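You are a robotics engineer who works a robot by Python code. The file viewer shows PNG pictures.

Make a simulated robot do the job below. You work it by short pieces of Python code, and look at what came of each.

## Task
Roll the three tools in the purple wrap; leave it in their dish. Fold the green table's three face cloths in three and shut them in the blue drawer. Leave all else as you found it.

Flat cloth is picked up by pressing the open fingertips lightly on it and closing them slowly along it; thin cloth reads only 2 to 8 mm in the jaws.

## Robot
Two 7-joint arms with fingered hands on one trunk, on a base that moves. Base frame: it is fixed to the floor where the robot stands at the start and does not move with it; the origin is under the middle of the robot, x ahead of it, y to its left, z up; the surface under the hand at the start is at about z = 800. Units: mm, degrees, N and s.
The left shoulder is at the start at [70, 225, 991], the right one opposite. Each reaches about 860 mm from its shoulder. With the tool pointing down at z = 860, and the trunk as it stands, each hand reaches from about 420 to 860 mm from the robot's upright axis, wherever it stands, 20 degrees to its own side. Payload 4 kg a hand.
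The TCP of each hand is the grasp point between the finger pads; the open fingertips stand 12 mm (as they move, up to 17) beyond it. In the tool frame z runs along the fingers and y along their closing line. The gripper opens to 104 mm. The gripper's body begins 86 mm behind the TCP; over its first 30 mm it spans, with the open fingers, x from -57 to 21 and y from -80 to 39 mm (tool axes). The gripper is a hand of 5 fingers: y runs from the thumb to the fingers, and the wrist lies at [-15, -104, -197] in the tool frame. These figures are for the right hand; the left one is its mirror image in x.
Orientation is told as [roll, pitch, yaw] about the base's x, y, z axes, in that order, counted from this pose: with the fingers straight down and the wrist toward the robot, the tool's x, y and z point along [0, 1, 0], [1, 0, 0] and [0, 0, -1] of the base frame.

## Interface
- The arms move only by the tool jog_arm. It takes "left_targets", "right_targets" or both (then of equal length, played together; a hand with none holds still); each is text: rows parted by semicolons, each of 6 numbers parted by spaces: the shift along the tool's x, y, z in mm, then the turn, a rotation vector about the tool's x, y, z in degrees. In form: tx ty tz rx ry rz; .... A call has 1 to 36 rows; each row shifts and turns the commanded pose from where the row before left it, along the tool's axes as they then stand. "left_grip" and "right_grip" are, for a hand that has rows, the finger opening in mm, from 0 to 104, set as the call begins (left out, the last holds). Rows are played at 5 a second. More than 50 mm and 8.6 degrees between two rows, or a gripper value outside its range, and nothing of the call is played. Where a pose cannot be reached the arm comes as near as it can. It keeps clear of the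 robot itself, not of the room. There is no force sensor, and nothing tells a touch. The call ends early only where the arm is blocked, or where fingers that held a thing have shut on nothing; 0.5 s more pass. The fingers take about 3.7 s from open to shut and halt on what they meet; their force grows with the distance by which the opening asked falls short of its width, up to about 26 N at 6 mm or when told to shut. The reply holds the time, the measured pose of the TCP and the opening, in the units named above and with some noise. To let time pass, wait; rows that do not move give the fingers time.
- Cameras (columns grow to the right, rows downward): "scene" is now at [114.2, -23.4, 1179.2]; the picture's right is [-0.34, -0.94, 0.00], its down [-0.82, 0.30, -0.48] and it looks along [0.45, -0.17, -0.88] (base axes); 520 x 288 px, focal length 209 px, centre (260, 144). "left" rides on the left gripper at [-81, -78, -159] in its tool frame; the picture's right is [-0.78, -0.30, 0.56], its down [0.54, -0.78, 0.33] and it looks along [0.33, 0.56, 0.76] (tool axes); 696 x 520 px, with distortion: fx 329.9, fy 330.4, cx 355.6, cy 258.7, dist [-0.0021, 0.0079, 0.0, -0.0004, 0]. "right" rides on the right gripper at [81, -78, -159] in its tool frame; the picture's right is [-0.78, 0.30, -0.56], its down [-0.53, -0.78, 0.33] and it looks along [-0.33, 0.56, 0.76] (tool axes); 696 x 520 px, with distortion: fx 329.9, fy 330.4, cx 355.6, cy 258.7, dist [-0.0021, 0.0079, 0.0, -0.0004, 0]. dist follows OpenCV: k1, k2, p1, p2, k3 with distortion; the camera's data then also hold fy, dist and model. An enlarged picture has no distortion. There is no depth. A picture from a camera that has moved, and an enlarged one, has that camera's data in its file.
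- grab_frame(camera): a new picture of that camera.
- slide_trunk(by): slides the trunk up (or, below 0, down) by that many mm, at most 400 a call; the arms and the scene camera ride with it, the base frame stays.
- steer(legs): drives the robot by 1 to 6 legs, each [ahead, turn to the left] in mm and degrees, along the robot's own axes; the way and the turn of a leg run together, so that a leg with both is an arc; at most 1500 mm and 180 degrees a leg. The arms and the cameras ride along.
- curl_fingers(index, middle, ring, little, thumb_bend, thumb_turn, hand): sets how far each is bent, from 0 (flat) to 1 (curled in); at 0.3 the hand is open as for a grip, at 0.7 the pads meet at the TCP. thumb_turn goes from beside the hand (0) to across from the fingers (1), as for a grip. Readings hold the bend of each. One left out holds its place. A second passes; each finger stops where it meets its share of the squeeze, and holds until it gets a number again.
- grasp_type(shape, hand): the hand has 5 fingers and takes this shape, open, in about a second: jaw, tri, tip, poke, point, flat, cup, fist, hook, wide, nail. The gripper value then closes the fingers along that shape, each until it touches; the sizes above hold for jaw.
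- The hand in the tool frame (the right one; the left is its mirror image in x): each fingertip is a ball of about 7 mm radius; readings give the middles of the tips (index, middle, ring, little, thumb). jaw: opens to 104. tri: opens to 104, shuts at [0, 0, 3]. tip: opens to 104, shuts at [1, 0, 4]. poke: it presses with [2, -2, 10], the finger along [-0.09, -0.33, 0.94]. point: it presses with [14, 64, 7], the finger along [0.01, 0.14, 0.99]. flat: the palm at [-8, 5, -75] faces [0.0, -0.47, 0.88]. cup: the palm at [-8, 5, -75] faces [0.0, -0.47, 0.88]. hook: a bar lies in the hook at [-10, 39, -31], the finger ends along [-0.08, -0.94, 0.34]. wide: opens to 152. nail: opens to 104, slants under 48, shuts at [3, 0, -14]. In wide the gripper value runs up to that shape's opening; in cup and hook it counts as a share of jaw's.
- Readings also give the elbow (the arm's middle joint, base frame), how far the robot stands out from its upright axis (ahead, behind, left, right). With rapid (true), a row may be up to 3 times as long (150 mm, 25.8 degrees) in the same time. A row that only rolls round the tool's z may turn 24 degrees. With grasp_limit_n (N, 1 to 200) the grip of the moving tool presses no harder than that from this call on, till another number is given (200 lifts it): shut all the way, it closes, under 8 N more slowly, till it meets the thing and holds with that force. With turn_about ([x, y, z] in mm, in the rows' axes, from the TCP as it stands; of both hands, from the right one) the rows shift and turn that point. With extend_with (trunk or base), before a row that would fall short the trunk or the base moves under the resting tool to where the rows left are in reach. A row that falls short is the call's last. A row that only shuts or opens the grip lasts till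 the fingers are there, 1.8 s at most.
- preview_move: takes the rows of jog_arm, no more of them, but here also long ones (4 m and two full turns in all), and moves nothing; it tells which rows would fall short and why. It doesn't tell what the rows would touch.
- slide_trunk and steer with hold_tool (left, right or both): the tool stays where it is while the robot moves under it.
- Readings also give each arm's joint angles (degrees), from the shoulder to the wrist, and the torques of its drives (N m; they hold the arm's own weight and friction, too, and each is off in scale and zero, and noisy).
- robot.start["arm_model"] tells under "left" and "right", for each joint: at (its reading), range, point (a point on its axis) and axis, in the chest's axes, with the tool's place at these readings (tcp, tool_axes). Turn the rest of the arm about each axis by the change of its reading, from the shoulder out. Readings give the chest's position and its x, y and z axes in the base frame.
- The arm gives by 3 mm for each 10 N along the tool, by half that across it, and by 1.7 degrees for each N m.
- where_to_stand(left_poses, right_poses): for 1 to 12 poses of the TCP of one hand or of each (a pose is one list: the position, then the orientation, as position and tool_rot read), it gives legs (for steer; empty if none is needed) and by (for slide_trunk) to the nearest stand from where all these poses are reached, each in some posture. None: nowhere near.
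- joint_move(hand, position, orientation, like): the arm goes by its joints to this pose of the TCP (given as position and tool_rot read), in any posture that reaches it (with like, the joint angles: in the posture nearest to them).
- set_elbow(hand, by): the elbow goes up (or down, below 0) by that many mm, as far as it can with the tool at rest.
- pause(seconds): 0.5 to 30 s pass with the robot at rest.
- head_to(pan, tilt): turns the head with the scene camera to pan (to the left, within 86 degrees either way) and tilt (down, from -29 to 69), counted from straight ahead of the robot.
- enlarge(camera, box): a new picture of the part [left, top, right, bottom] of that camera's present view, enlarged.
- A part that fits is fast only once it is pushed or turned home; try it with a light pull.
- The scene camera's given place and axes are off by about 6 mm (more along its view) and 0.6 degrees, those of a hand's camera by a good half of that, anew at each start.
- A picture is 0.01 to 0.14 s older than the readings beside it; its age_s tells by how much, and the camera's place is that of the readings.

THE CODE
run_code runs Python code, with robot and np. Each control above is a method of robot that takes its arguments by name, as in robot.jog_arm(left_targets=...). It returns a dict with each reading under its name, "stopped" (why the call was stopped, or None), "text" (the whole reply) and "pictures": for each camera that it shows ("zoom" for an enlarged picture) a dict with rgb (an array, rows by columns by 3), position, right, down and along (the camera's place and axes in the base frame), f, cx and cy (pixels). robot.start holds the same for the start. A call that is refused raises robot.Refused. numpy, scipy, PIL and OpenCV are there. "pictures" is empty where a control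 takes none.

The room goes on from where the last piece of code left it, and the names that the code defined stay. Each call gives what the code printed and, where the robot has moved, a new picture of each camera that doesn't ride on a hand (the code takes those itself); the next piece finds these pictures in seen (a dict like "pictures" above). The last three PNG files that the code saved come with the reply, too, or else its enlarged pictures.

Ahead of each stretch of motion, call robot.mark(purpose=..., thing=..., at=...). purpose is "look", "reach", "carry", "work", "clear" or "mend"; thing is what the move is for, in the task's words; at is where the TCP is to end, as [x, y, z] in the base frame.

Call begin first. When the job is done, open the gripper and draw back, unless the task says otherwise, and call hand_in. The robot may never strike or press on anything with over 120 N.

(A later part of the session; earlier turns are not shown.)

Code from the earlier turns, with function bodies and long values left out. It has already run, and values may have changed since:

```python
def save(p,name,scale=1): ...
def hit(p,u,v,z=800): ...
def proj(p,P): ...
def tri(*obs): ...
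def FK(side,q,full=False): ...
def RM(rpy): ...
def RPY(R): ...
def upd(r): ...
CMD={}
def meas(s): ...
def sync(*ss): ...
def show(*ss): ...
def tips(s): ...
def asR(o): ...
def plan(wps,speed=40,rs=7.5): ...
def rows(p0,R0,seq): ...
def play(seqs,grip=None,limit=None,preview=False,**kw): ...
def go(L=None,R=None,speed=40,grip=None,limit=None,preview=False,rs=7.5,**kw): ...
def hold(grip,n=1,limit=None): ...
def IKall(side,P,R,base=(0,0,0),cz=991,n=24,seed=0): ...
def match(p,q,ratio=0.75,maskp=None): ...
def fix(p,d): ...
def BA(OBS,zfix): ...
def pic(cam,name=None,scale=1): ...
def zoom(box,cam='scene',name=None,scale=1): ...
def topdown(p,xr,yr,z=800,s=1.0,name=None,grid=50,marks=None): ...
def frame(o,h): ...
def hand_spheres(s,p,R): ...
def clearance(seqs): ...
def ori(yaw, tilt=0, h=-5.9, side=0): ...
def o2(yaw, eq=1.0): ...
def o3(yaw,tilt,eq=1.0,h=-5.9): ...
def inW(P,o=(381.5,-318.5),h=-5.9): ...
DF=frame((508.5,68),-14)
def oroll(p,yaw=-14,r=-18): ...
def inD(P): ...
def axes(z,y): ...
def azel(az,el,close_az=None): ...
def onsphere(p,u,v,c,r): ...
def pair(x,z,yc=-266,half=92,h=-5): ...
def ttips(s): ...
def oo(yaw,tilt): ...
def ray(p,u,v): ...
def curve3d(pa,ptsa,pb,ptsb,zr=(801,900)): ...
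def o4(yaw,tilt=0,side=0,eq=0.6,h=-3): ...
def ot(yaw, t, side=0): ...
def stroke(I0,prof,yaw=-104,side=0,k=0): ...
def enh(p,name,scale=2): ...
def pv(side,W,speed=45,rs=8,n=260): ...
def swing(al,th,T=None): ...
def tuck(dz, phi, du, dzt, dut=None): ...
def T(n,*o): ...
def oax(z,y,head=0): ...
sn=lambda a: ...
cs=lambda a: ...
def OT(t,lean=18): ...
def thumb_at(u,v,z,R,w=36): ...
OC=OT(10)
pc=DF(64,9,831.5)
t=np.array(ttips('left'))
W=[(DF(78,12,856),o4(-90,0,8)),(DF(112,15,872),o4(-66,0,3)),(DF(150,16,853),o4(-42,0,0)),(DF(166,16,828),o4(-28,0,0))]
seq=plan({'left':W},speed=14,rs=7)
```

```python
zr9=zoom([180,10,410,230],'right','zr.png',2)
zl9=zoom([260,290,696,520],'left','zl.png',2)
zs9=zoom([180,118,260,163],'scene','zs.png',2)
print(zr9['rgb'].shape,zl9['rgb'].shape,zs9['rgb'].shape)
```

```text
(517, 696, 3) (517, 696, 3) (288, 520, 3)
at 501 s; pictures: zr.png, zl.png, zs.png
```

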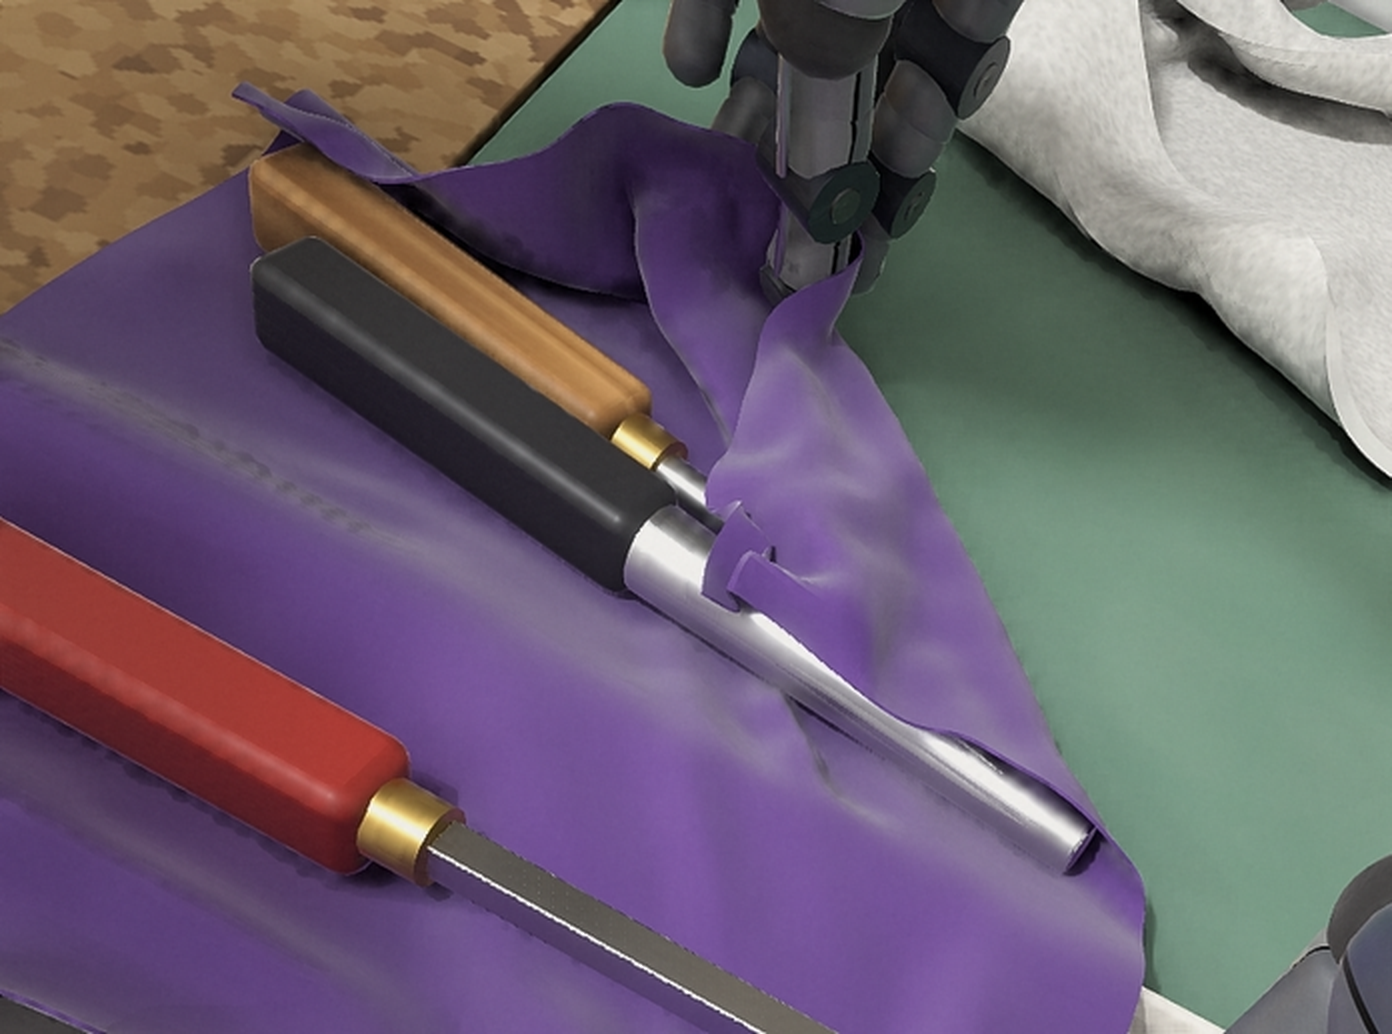

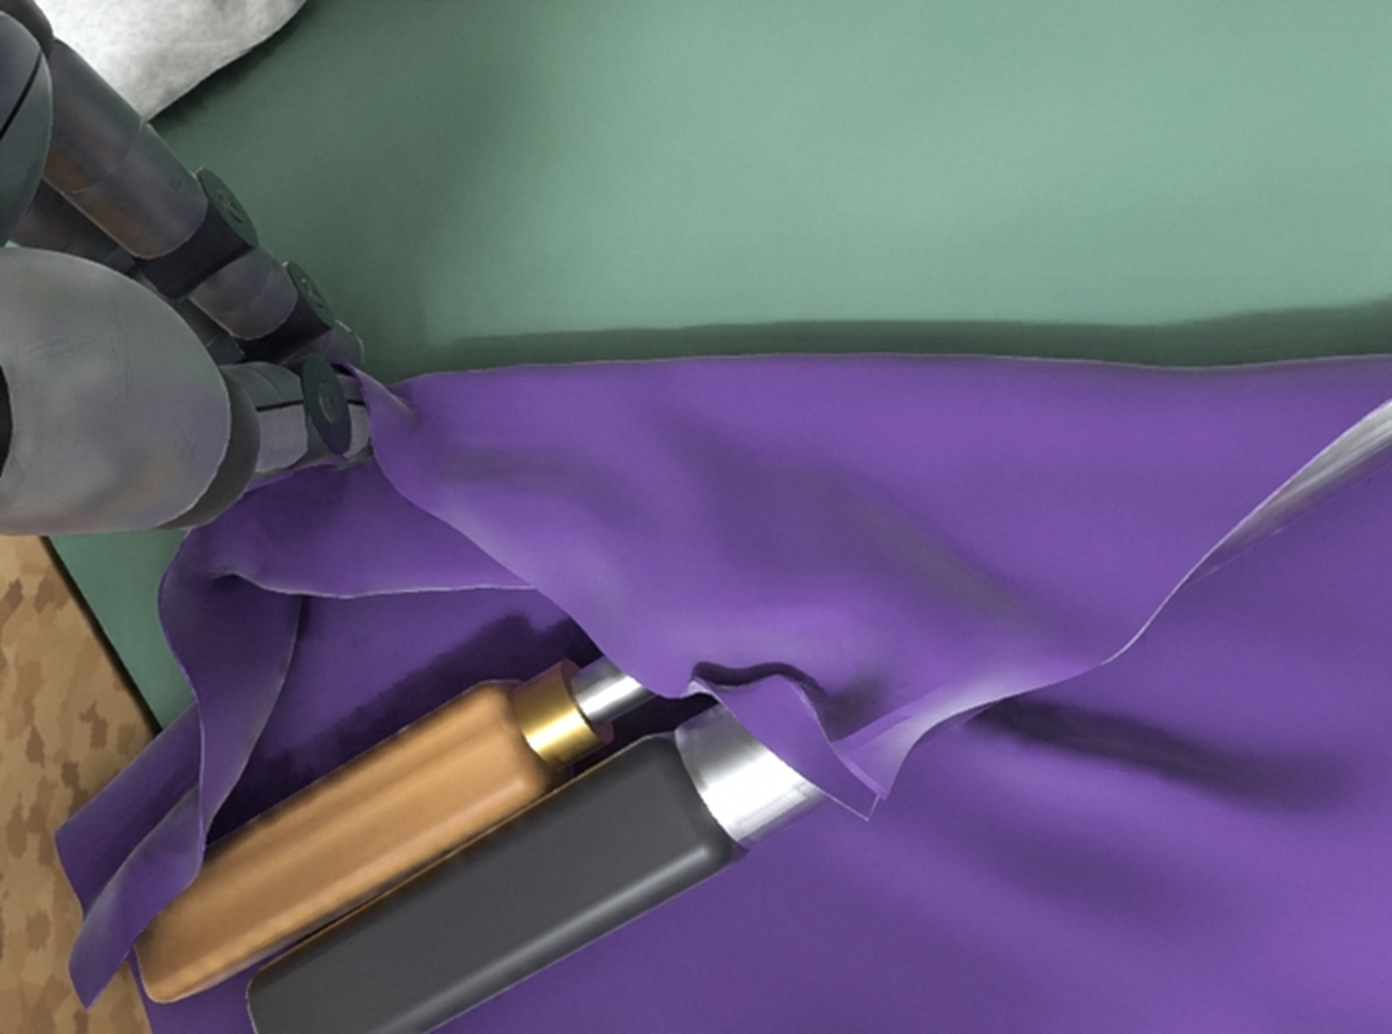

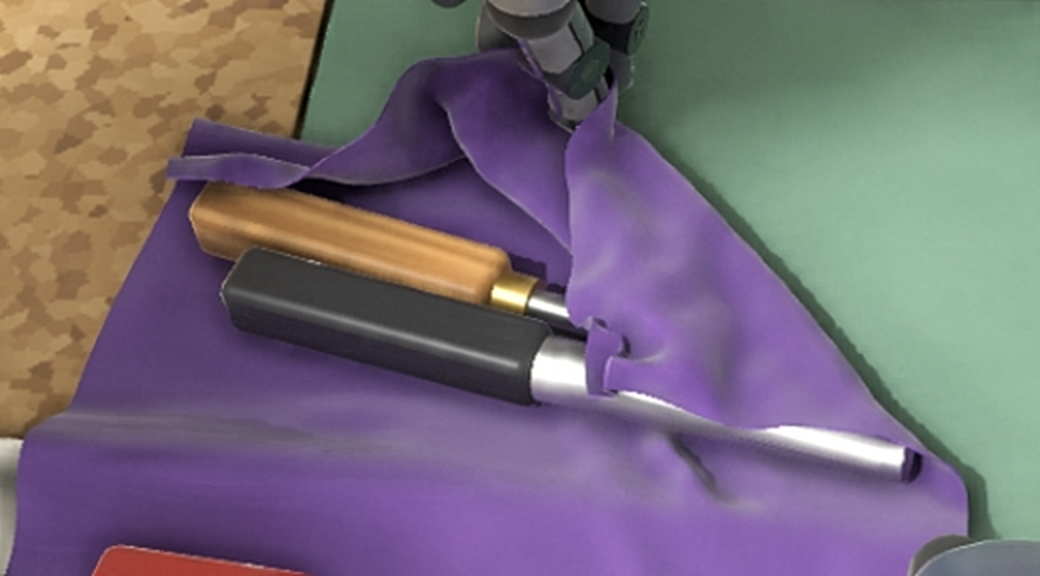

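```python
T('black neck near-top',(zr9,312,262),(zl9,362,424),(zs9,266,170))
T('black neck far-top',(zr9,335,243),(zl9,330,368),(zs9,273,161))
T('black butt near-top',(zr9,130,132),(zs9,113,145))
T('black butt far-top',(zr9,157,119),(zl9,127,492),(zs9,124,125))
T('black tip',(zr9,541,424),(zs9,455,232))
T('wood neck near-top',(zr9,300,209),(zl9,267,388),(zs9,243,144))
T('wood neck far-top',(zr9,322,192),(zl9,250,342),(zs9,252,126))
T('wood butt near-top',(zr9,128,85),(zl9,74,490),(zs9,97,108))
pr=pic('right'); zs8=zoom([160,105,290,195])
T('red neck near-top',(zr9,176,400),(zs8,222,201))
T('red butt',(pr,113,122),(zs8,137,187))
T('red tip',(pr,339,242),(zs8,318,214))
T('NL corner',(pr,0,160),(zs8,83,246))
for n,u,v in [('dish FL',95,150),('dish left',60,205),('dish NL',25,285)]: print(n,np.round(inD(hit(zs8,u,v,817)),0))
for n,u,v in [('dish FL',75,58),('dish FR',402,226),('dish NR',382,442),('near',0,268),('near',200,360),('right',405,385)]: print(n,np.round(inD(hit(pr,u,v,817)),0))
```

```text
black neck near-top [585.3  57.1 820.6] [3.5, 1.5, 4.5] [ 77.2   8.  820.6]
black neck far-top [598.5  53.6 817.1] [0.8, 1.5, 0.9] [ 90.8   7.8 817.1]
black butt near-top [616.4 134.8 815.3] [0.5, 0.5] [ 88.5  90.9 815.3]
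black butt far-top [627.7 129.6 816.1] [0.5, 1.1, 1.2] [100.8  88.6 816.1]
black tip [554.9 -34.2 810.6] [0.0, 0.0] [ 69.7 -87.9 810.6]
wood neck near-top [609.4  69.8 817.5] [0.9, 0.6, 1.1] [ 97.5  26.2 817.5]
wood neck far-top [620.8  64.8 818.3] [1.1, 2.0, 1.0] [109.7  24.1 818.3]
wood butt near-top [643.3 146.6 814.1] [0.5, 0.4, 0.7] [111.8 108.9 814.1]
red neck near-top [511.8  77.6 811.9] [0.7, 0.7] [  0.9  10.1 811.9]
red butt [528.  156.3 815.6] [2.1, 2.1] [ -2.4  90.4 815.6]
red tip [485.7 -11.4 822.3] [0.9, 0.9] [ -2.9 -82.6 822.3]
NL corner [478.4 198.7 803.1] [0.4, 0.4] [-60.8 119.5 803.1]
dish FL [ 32. 146. 817.]
dish left [-32. 150. 817.]
dish NL [-109.  143.  817.]
dish FL [ 26. 147. 817.]
dish FR [  43. -119.  817.]
dish NR [-101. -158.  817.]
near [-114.   54.  817.]
near [-108.  -52.  817.]
right [ -67. -160.  817.]
at 504 s; pictures: 845_zoom.png
```

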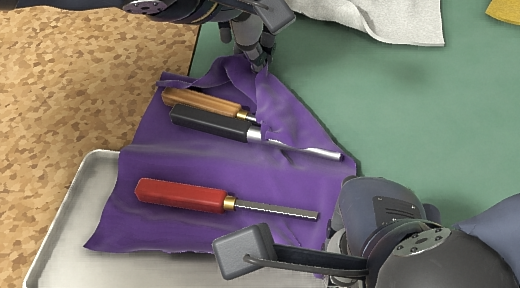

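```python
OP=o4(-22.5,0,0)
robot.mark(purpose='clear',thing='purple wrap',at=DF(172,24,850).tolist())
go(L=[(DF(171,20,819),o4(-26,0,0))],speed=8)
hold({'left':22},3)
robot.mark(purpose='reach',thing='tools',at=DF(96.7,34,815.5).tolist())
seq=plan({'left':[(DF(174,22,852),o4(-25,0,0)),(DF(130,28,866),OP),(DF(97,34,850),OP)]},speed=[18,28,22]); print(clearance(seq))
play(seq,grip={'left':46})
show('left'); print([np.round(inD(t),1) for t in tips('left')])
zl9=zoom([270,200,520,420],'left','zl.png',2)
zr9=zoom([180,10,410,230],'right','zr.png',1)
```

```text
[109, 116, 114, 104, 96, 85]
left pos [610.6  77.6 850.4] rot [-0.1, -0.7, -22.5] err [-0.2  0.1  0.4] w 45.7 elbow [413.0, 397.0, 1171.0] q [100.1, 51.4, -120.9, 115.3, 46.5, -47.5, 72.3]
t 508.1 stopped None
[array([125.7,  24.2, 846.9]), array([128. ,  41. , 846.1]), array([130.6,  57.2, 851. ]), array([135.9,  70.9, 862.9]), array([ 65.8,  38.9, 847.6])]
at 508 s; pictures: scene, zl.png, zr.png
```

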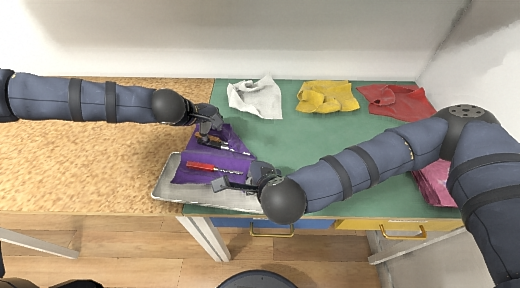

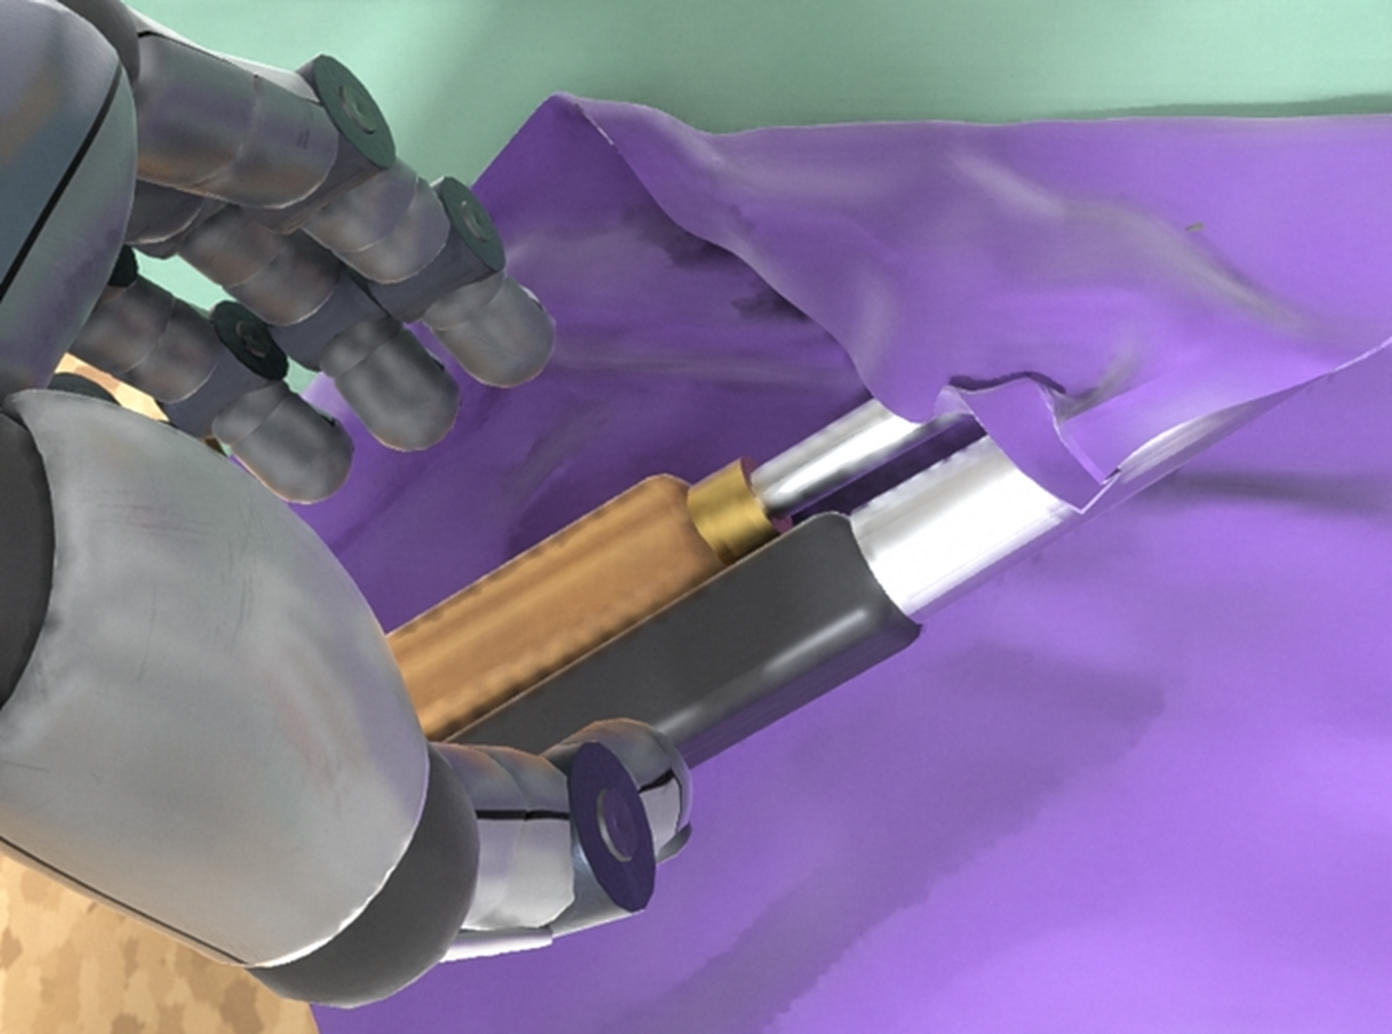

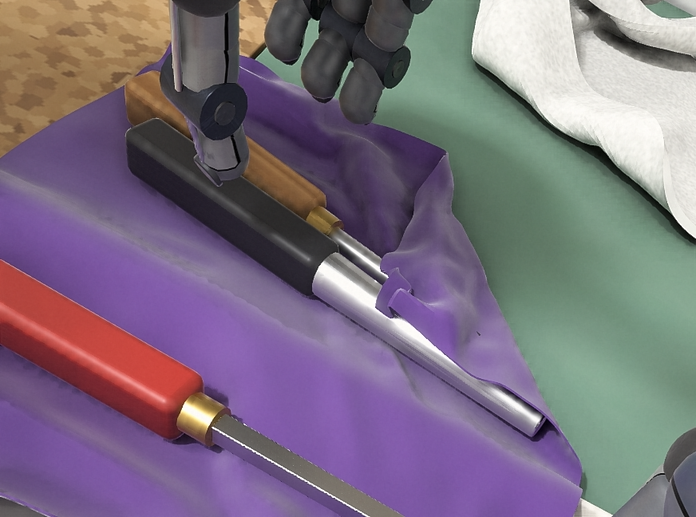

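```python
go(L=[(DF(96.5,35,826),OP),(DF(96.5,35,816),OP)],speed=[14,6])
show('left'); print([np.round(inD(t),1) for t in tips('left')])
e=meas('left')[0]-CMD['left'][0]
if abs(e[2])<1.5:
    hold({'left':0},6,20)
    show('left'); print([np.round(inD(t),1) for t in tips('left')])
zl9=zoom([270,200,520,420],'left','zl.png',1)
zr9=zoom([180,10,410,230],'right','zr.png',1)
```

```text
left pos [610.9  79.1 815.8] rot [-0.1, -0.5, -22.5] err [ 0.3  0.5 -0.2] w 45.7 elbow [417.0, 393.0, 1151.0] q [94.7, 50.7, -120.6, 113.0, 40.9, -45.7, 74.8]
t 509.3 stopped None
[array([125.6,  25.8, 812.2]), array([127.9,  42.5, 811.4]), array([130.6,  58.7, 816.3]), array([135.8,  72.4, 828.2]), array([ 65.7,  40.4, 813.1])]
left pos [611.   79.  816.3] rot [-0.1, -0.6, -22.5] err [0.4 0.4 0.3] w 27.5 elbow [417.0, 393.0, 1151.0] q [94.8, 50.7, -120.6, 113.0, 40.9, -45.7, 74.8]
t 515.5 stopped None
[array([118.1,  26.7, 811.9]), array([119.1,  43.2, 812.8]), array([121.6,  61. , 816. ]), array([120.7,  74.6, 828.8]), array([ 74. ,  38.1, 813.6])]
at 516 s; pictures: scene, zl.png, zr.png
```

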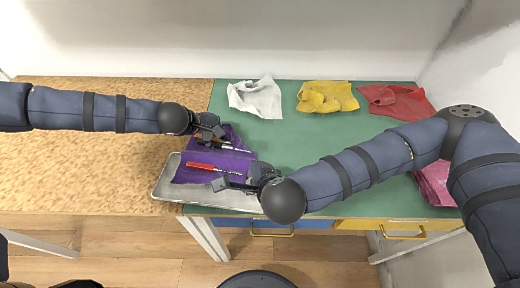

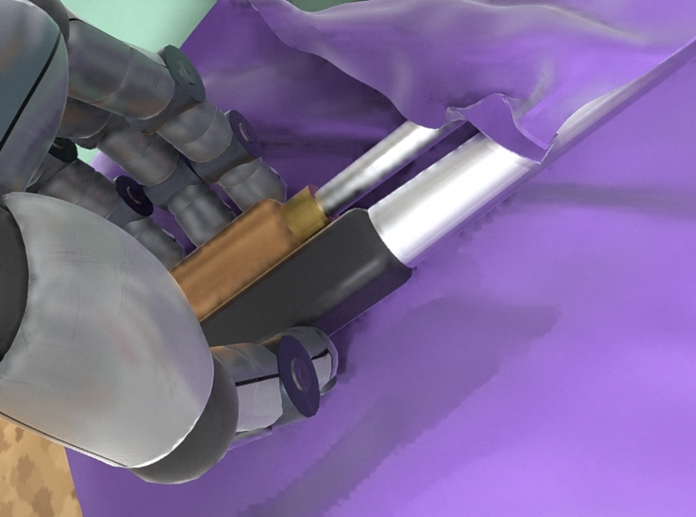

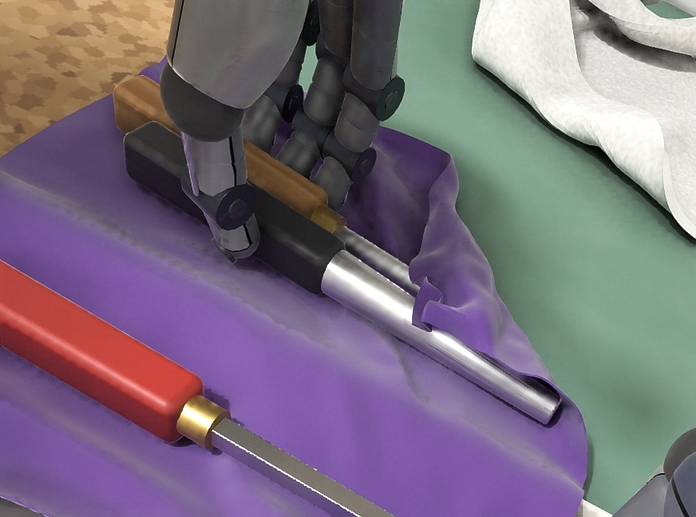

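```python
pR=CMD['right'][0].copy()
OQ=o4(-12,0,0)
for yaw,side in [(-8,18),(10,20),(25,20),(25,30),(40,20),(55,15)]:
    ORx=ot(yaw,0,side)
    c=[clearance({'left':[(DF(u,v,z),OQ)],'right':[(DF(ur,-109,836),ORx)]})[0] for u,v,z,ur in [(-32,25,820,-58),(-77,25,820,-103),(0,22,820,-103),(0,25,855,-58)]]
    print(yaw,side,c,end=' '); pv('right',[(pR,ORx),(DF(-103,-109,836),ORx)],n=0)
pv('left',[(DF(90,45,850),OP),(DF(-32,25,850),OQ),(DF(-32,25,819),OQ),(DF(-77,25,819),OQ)])
```

```text
-8 18 [-9, -9, 40, 4] 2 every row is in reach
10 20 [13, 13, 37, 23] 4 every row is in reach
25 20 [28, 28, 31, 35] 6 every row is in reach
25 30 [48, 48, 44, 48] 6 every row is in reach
40 20 [43, 43, 24, 46] 8 every row is in reach
55 15 [51, 51, 13, 54] 9 every row is in reach
7 left hand would fall short: row 7 (row 7: joint 4 at its end (1 is at the shoulder); short by 15.0 mm and 0.0 degrees; the last pose is in reach with the trunk moved by 50.0 mm; with extend_with the robot looks for a place from which the rows are in reach)
at 518 s; pictures: scene
```

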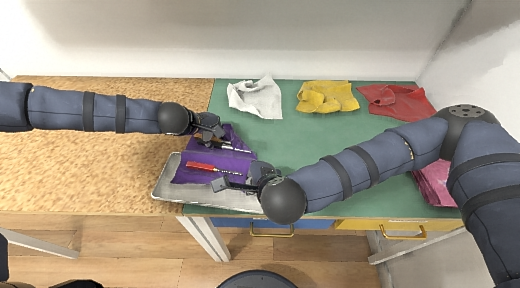

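```python
OR5=ot(25,0,28)
pR2=DF(-58,-109,840)
WL=[(DF(95,44,828),OP),(DF(82,56,846),o4(-21,0,0)),(DF(40,46,856),o4(-17,0,0))]
WR=[(pR,ot(2,0,21)),(pR2,ot(14,0,25)),(pR2,OR5)]
seq=plan({'left':WL,'right':WR},speed=[8,14,18]); print(clearance(seq))
robot.mark(purpose='carry',thing='tools',at=DF(-32,25,819).tolist())
play(seq)
show('left','right')
pl=pic('left','l.png',1); pr=pic('right','r.png',1); zs8=zoom([160,105,290,195],'scene','zs.png',2)
```

```text
[72, 78, 86, 92, 91, 89, 84]
left pos [558.8 103.  855.7] rot [0.0, -0.8, -17.0] err [ 0.4  0.  -0.3] w 27.4 elbow [384.0, 429.0, 1163.0] q [99.9, 58.9, -120.5, 127.8, 40.0, -56.8, 80.6]
right pos [426.  -24.1 839.7] rot [27.8, 0.3, 24.9] err [ 0.1 -0.4 -0.3] w 0.0 elbow [349.0, -452.0, 1119.0] q [87.3, 30.3, -114.8, 124.5, -146.2, 36.3, -82.2]
t 520.1 stopped None
at 521 s; pictures: scene, l.png, r.png, zs.png
```

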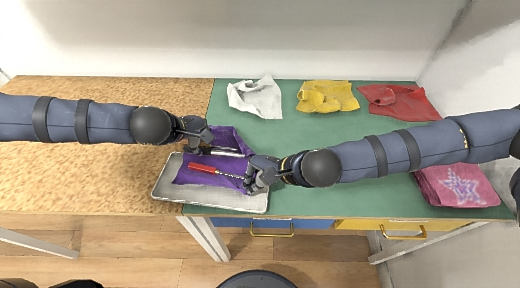

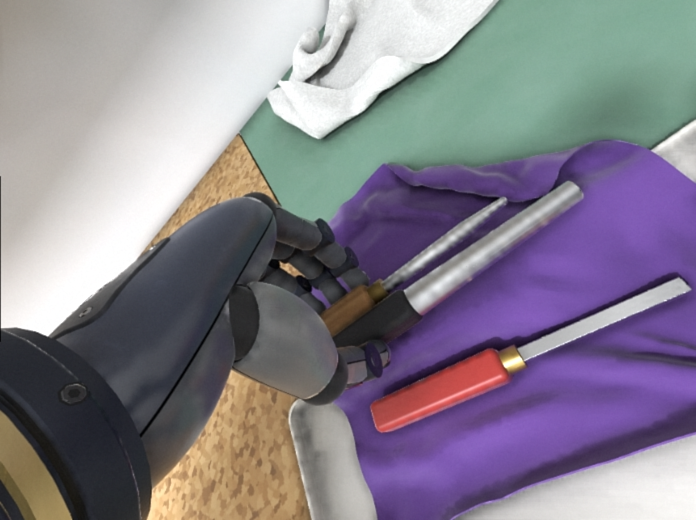

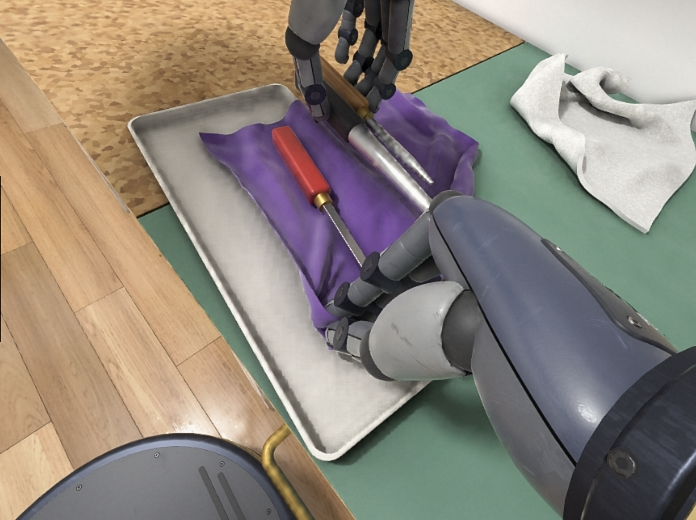

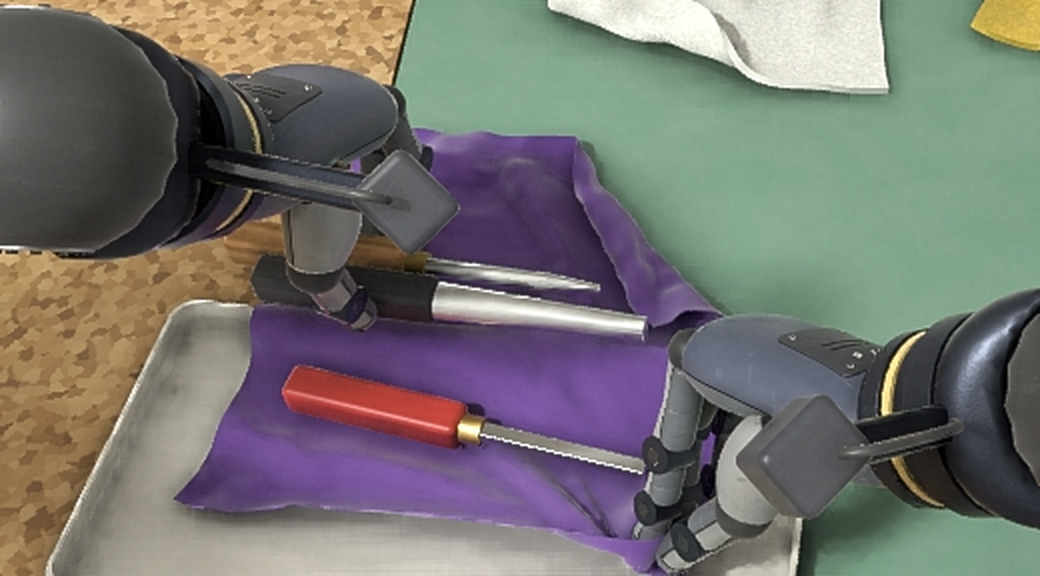

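```python
bt=T('black tip',(pl,575,190),(zs8,323,164))
bn=T('black neck',(pl,413,303),(zs8,217,150),(pr,356,136))
wt=T('wood tip',(pl,505,200),(zs8,299,144),(pr,432,181))
wn=T('wood neck',(pl,381,289),(zs8,214,132),(pr,368,117))
T('red tip',(pl,686,283),(zs8,321,234))
T('red neck',(pl,522,355),(zs8,241,215),(pr,326,204))
T('red butt top',(pl,375,412),(zs8,146,189),(pr,280,128))
T('NL corner',(pr,200,133),(zs8,87,249))
T('left edge at rim',(pl,337,402),(zs8,126,154))
for u,v in [(150,257),(200,259),(250,264),(300,268)]: print(np.round(inD(hit(zs8,u,v,806)),0))
print(np.round(inD(meas('left')[0]),1))
```

```text
black tip [522.4 -17.6 848.8] [0.1, 0.1] [ 34.2 -79.7 848.8]
black neck [545.6  77.4 844.3] [1.4, 1.6, 1.1] [ 33.7  18.1 844.3]
wood tip [544.    3.3 851.2] [0.3, 0.2, 0.2] [ 50.1 -54.2 851.2]
wood neck [563.7  82.6 850.2] [1.0, 1.0, 0.1] [ 50.   27.5 850.2]
red tip [469.7 -13.9 818.6] [1.1, 1.1] [-17.8 -88.9 818.6]
red neck [493.   57.3 818. ] [0.9, 0.7, 0.4] [-12.5 -14.1 818. ]
red butt top [524.6 145.3 820. ] [1.9, 0.4, 1.7] [ -3.1  78.9 820. ]
NL corner [471.2 191.1 811.7] [0.0, 0.0] [-66.  110.4 811.7]
left edge at rim [540.7 154.3 846.2] [6.2, 6.2] [ 10.4  91.5 846.2]
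[-61.  56. 806.]
[-55.  12. 806.]
[-52. -32. 806.]
[-48. -76. 806.]
[ 40.3  46.1 855.7]
at 521 s; pictures: none, as the robot has not moved
```

```python
robot.mark(purpose='carry',thing='tools',at=DF(-46.5,27,824).tolist())
r=upd(robot.slide_trunk(by=55,hold_tool='both')); sync('left','right')
OQ=o4(-16,0,0)
WL=[(DF(-20,33,852),OQ),(DF(-46.5,28,838),OQ),(DF(-46.5,28,824),OQ)]
seq=plan({'left':WL},speed=[25,14,5]); print(clearance(seq))
play(seq)
show('left','right')
pl=pic('left','l.png',1); pr=pic('right','r.png',1); zs8=zoom([160,115,290,205],'scene','zs.png',2)
```

```text
[66, 55, 49, 47, 47, 48, 50, 51]
left pos [470.6 106.5 825.2] rot [0.0, -0.4, -16.0] err [0.4 0.1 1.2] w 27.5 elbow [379.0, 431.0, 1154.0] q [80.1, 59.3, -122.4, 135.6, 13.9, -65.0, 96.1]
right pos [425.8 -23.4 839.6] rot [27.8, 0.2, 24.9] err [-0.2  0.   0.5] w 0.0 elbow [345.0, -447.0, 1129.0] q [78.6, 29.4, -115.9, 119.0, -155.0, 34.5, -81.6]
t 524.0 stopped None
at 524 s; pictures: scene, l.png, r.png, zs.png
```

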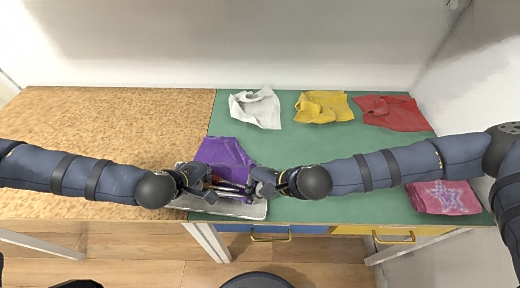

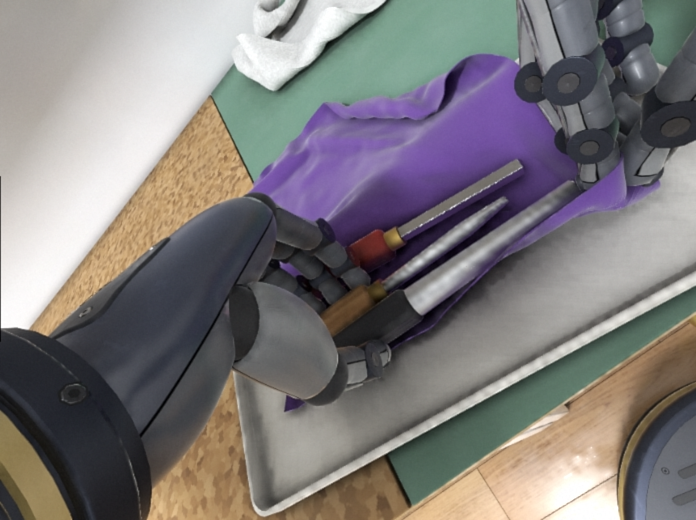

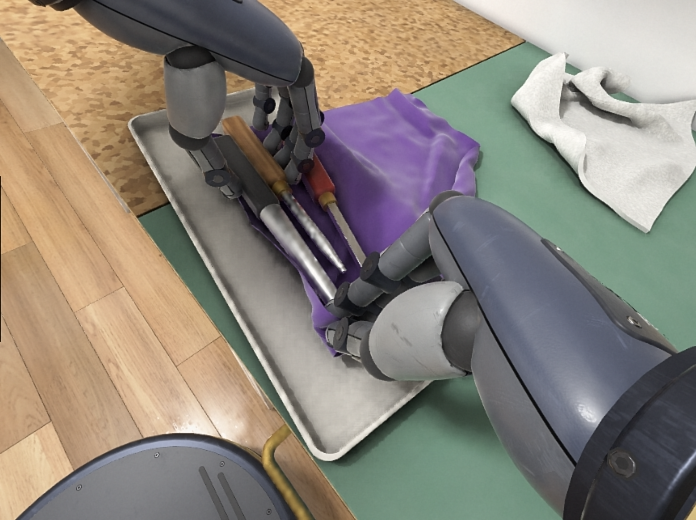

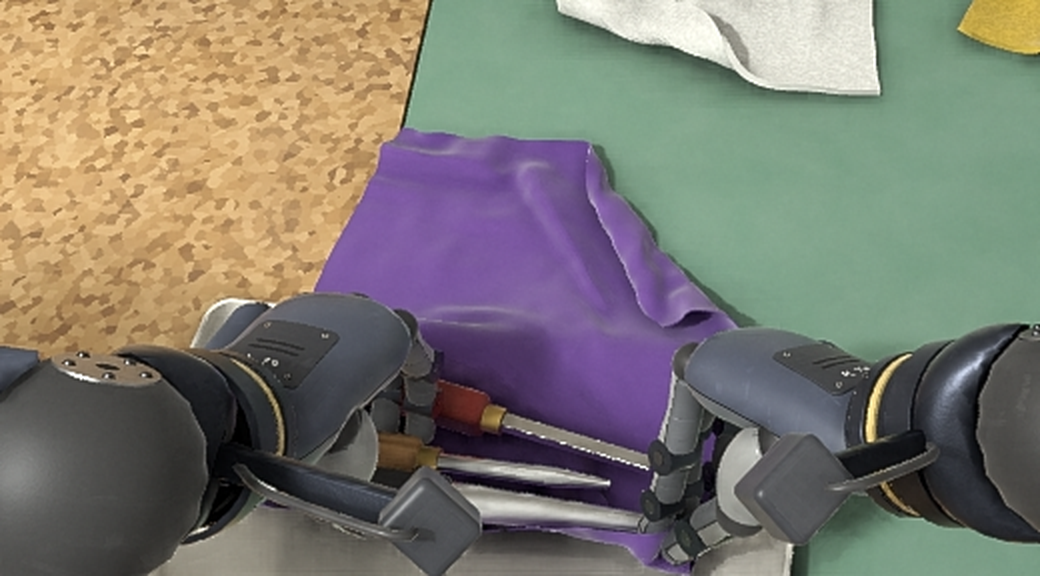

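```python
robot.mark(purpose='work',thing='purple wrap',at=DF(-78,30,823.5).tolist())
seq=plan({'left':[(DF(-78,30,823.4),OQ)],'right':[(DF(-86,-108,840),OR5)]},speed=6); print(clearance(seq)); 
play(seq)
show('left','right')
pl=pic('left','l.png',1); pr=pic('right','r.png',1); zs8=zoom([160,125,290,215],'scene','zs.png',2)
```

```text
[51, 52, 52, 53, 53, 54]
left pos [440.  115.6 824.2] rot [-0.1, -0.4, -16.0] err [-0.1 -0.4  0.8] w 27.5 elbow [365.0, 442.0, 1148.0] q [77.3, 62.1, -123.7, 140.2, 8.8, -67.8, 97.3]
right pos [398.4 -16.3 840.5] rot [27.8, 0.2, 24.9] err [-0.5 -0.3  0.5] w 0.0 elbow [334.0, -451.0, 1103.0] q [73.1, 30.6, -111.9, 123.4, -157.0, 40.7, -83.6]
t 526.2 stopped None
at 527 s; pictures: scene, l.png, r.png, zs.png
```

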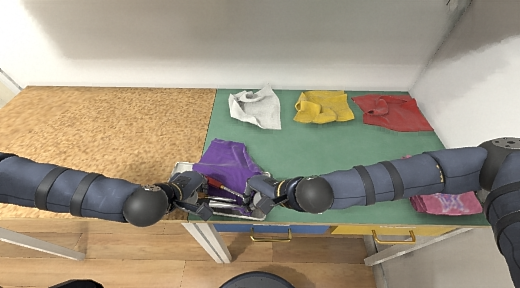

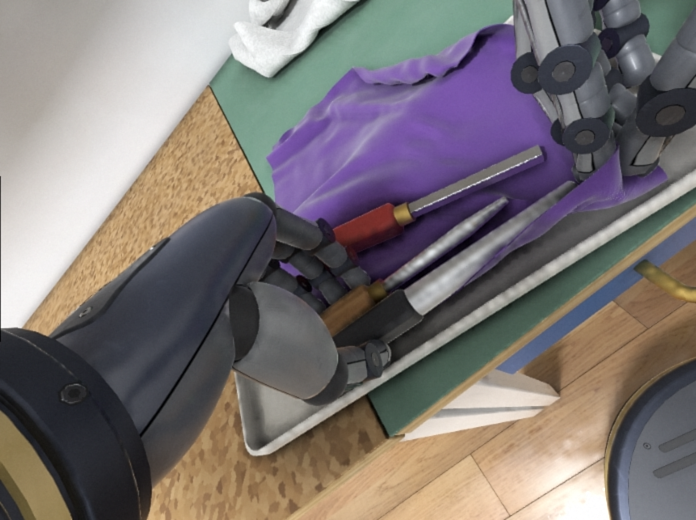

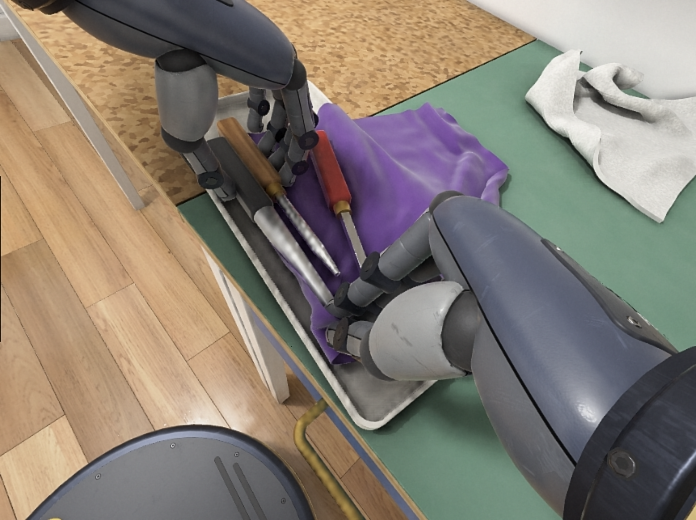

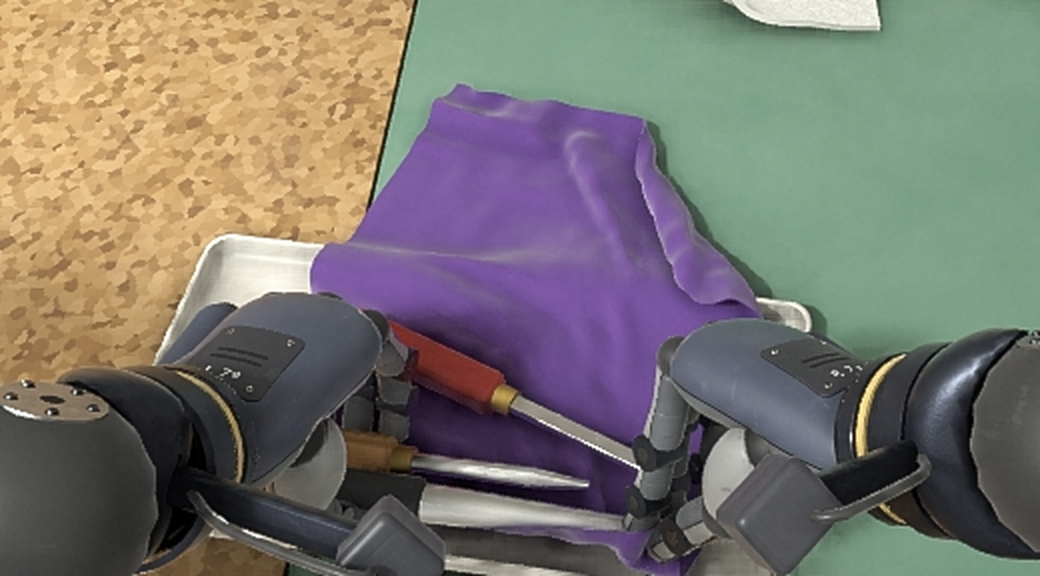

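```python
OQ=o4(-16,0,0)
W=[(DF(-72,42,850),OQ),(DF(-10,130,868),OQ),(DF(72,250,845),OQ),(DF(75,255,828),OQ),(DF(75,255,819),OQ)]
seq=plan({'left':W},speed=[14,35,35,14,5]); print(clearance(seq)); pv('left',W)
robot.mark(purpose='mend',thing='tools',at=W[-1][0].tolist())
play(seq)
show('left','right')
pl=pic('left','l.png',1); pr=pic('right','r.png',1); zs8=zoom([160,120,290,222],'scene','zs.png',2)
```

```text
[53, 58, 72, 102, 139, 172, 198, 226, 246, 253, 252, 249, 248]
8 every row is in reach
left pos [642.2 297.1 819.9] rot [-0.1, -0.5, -16.0] err [-0.8 -0.2  0.9] w 27.2 elbow [321.0, 476.0, 1185.0] q [89.6, 72.8, -122.5, 97.4, 55.6, -24.4, 43.1]
right pos [398.9 -16.4 840.5] rot [27.8, 0.2, 24.9] err [-0.  -0.4  0.5] w 0.0 elbow [334.0, -451.0, 1104.0] q [73.0, 30.6, -111.9, 123.3, -157.0, 40.6, -83.6]
t 532.4 stopped None
at 533 s; pictures: scene, l.png, r.png, zs.png
```

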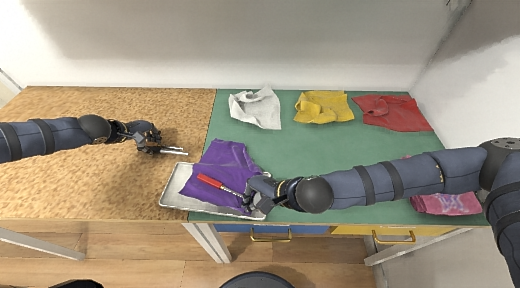

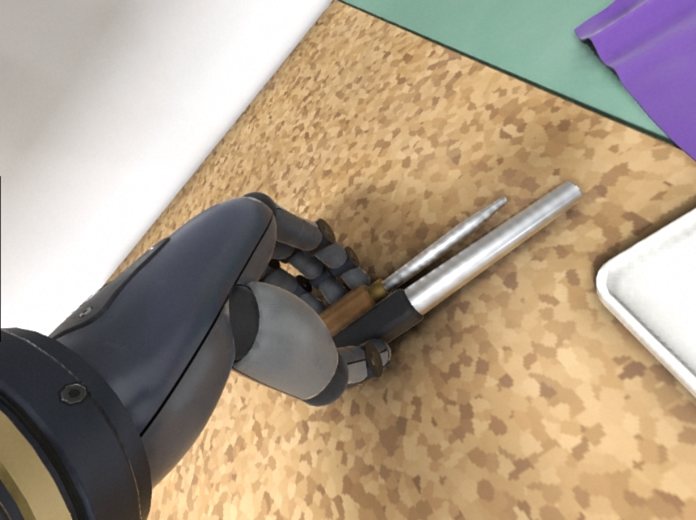

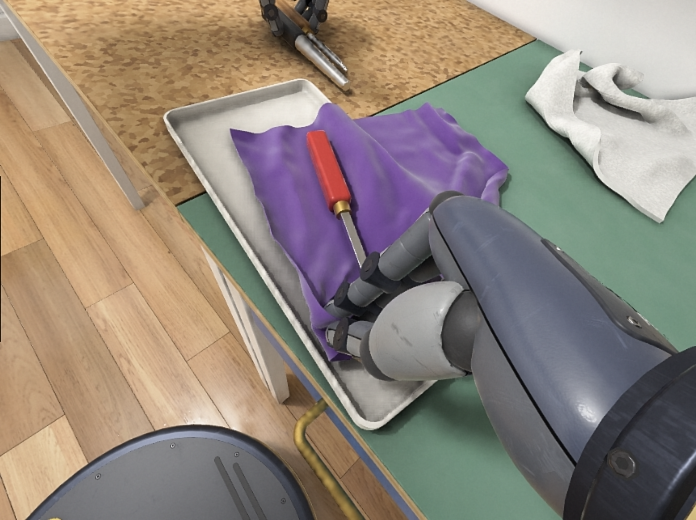

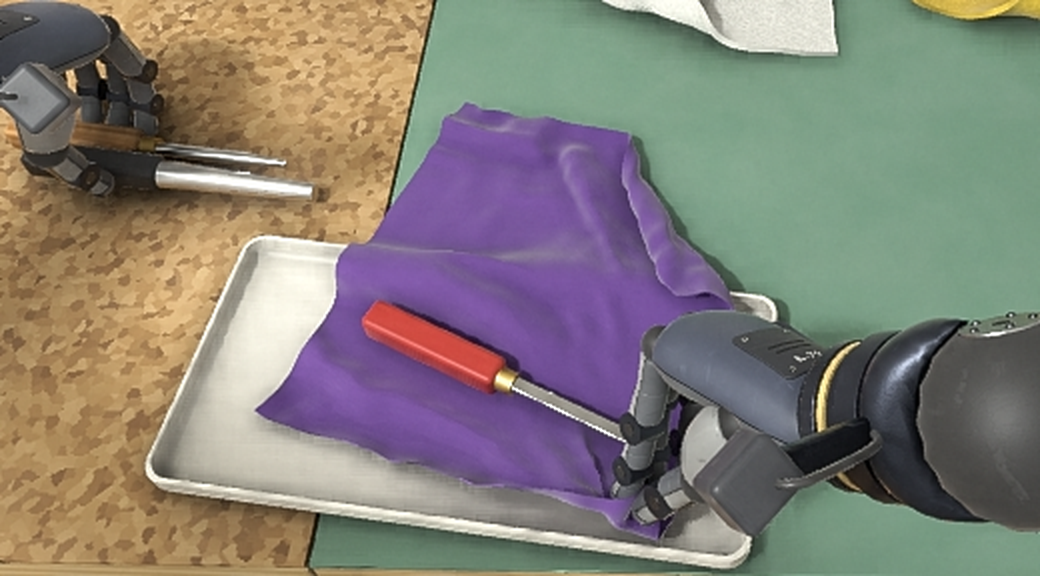

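```python
near=[hit(zs8,u/2,v/2,817) for u,v in [(170,482),(400,511),(700,551)]]
near_r=[hit(pr,u,v,817) for u,v in [(168,125),(250,260),(340,405)]]
left=[hit(zs8,u/2,v/2,817) for u,v in [(147,460),(195,350),(243,245)]]
left_r=[hit(pr,u,v,817) for u,v in [(175,108),(240,93),(295,79)]]
far=[hit(zs8,u/2,v/2,817) for u,v in [(265,236),(345,244),(740,293)]]
right=[hit(zs8,u/2,v/2,817) for u,v in [(778,310),(752,545)]]
for n,L in [('near',near),('near_r',near_r),('left',left),('left_r',left_r),('far',far),('right',right)]: print(n,[np.round(inD(p)[:2],0) for p in L])
T('NL corner',(pr,230,128),(zs8,128.5,204.5))
T('FL corner',(pr,428,102),(zs8,233,51),(pl,577,33))
T('red butt',(pr,316,132),(zs8,186,156))
T('red neck',(pr,343,212),(zs8,256,192))
```

```text
near [array([-115.,  129.]), array([-109.,   10.]), array([-102., -140.])]
near_r [array([-115.,  124.]), array([-112.,  -32.]), array([-108., -142.])]
left [array([-106.,  146.]), array([-44., 150.]), array([ 24., 153.])]
left_r [array([-102.,  145.]), array([-42., 146.]), array([ 20., 150.])]
far [array([ 33., 143.]), array([36., 95.]), array([  44., -135.])]
right [array([  37., -158.]), array([ -94., -164.])]
NL corner [466.1 185.2 815.1] [0.1, 0.1] [-69.5 103.5 815.1]
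FL corner [672.8  97.4 808.5] [7.9, 7.8, 1.2] [152.3  68.3 808.5]
red butt [517.7 129.9 820.7] [0.0, 0.0] [ -6.   62.3 820.7]
red neck [471.9  52.  815.1] [0.0, 0.0] [-31.6 -24.4 815.1]
at 533 s; pictures: none, as the robot has not moved
```

```python
C2=DF(-37,-6.5,0)[:2]; H2=-11.6
def D2(u,v,z): return np.array([C2[0]+u*cs(H2)-v*sn(H2),C2[1]+u*sn(H2)+v*cs(H2),z])
def in2(P):
    d=np.array(P[:2])-C2; return np.array([d[0]*cs(H2)+d[1]*sn(H2),-d[0]*sn(H2)+d[1]*cs(H2),P[2]])
def T(n,*o):
    X,e=tri(*o); print(n,X,e,np.round(in2(X),1)); return X
print(C2, in2([466.1,185.2,815.1]), in2(meas('right')[0]))
PAIR=(CMD['left'][0].copy(),CMD['left'][1].copy())
robot.mark(purpose='clear',thing='tools',at=DF(75,255,850).tolist())
hold({'left':42},3)
robot.mark(purpose='reach',thing='purple wrap',at=D2(-22,104,850).tolist())
OL=o4(-24,0,0)
seq=plan({'left':[(DF(74,252,846),OQ),(D2(40,180,866),o4(-20,0,0)),(D2(-20,106,850),OL)]},speed=[16,35,30]); print(clearance(seq))
play(seq)
show('left')
zl9=zoom([290,230,470,400],'left','zl.png',1)
zr9=zoom([195,95,325,195],'right','zr.png',1)
zs9=zoom([160,160,230,205],'scene','zs.png',2)
```

```text
[471.   70.6] [-27.9 111.2 815.1] [-53.2 -99.8 840.5]
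[253, 256, 247, 229, 210, 190, 168, 147, 128]
left pos [471.7 177.8 851. ] rot [-0.1, -0.4, -24.1] err [-1.  -0.7  1. ] w 41.6 elbow [279.0, 496.0, 1181.0] q [86.5, 80.6, -123.5, 137.0, 22.2, -46.2, 70.5]
t 537.1 stopped None
at 537 s; pictures: scene, zl.png, zr.png, zs.png
```

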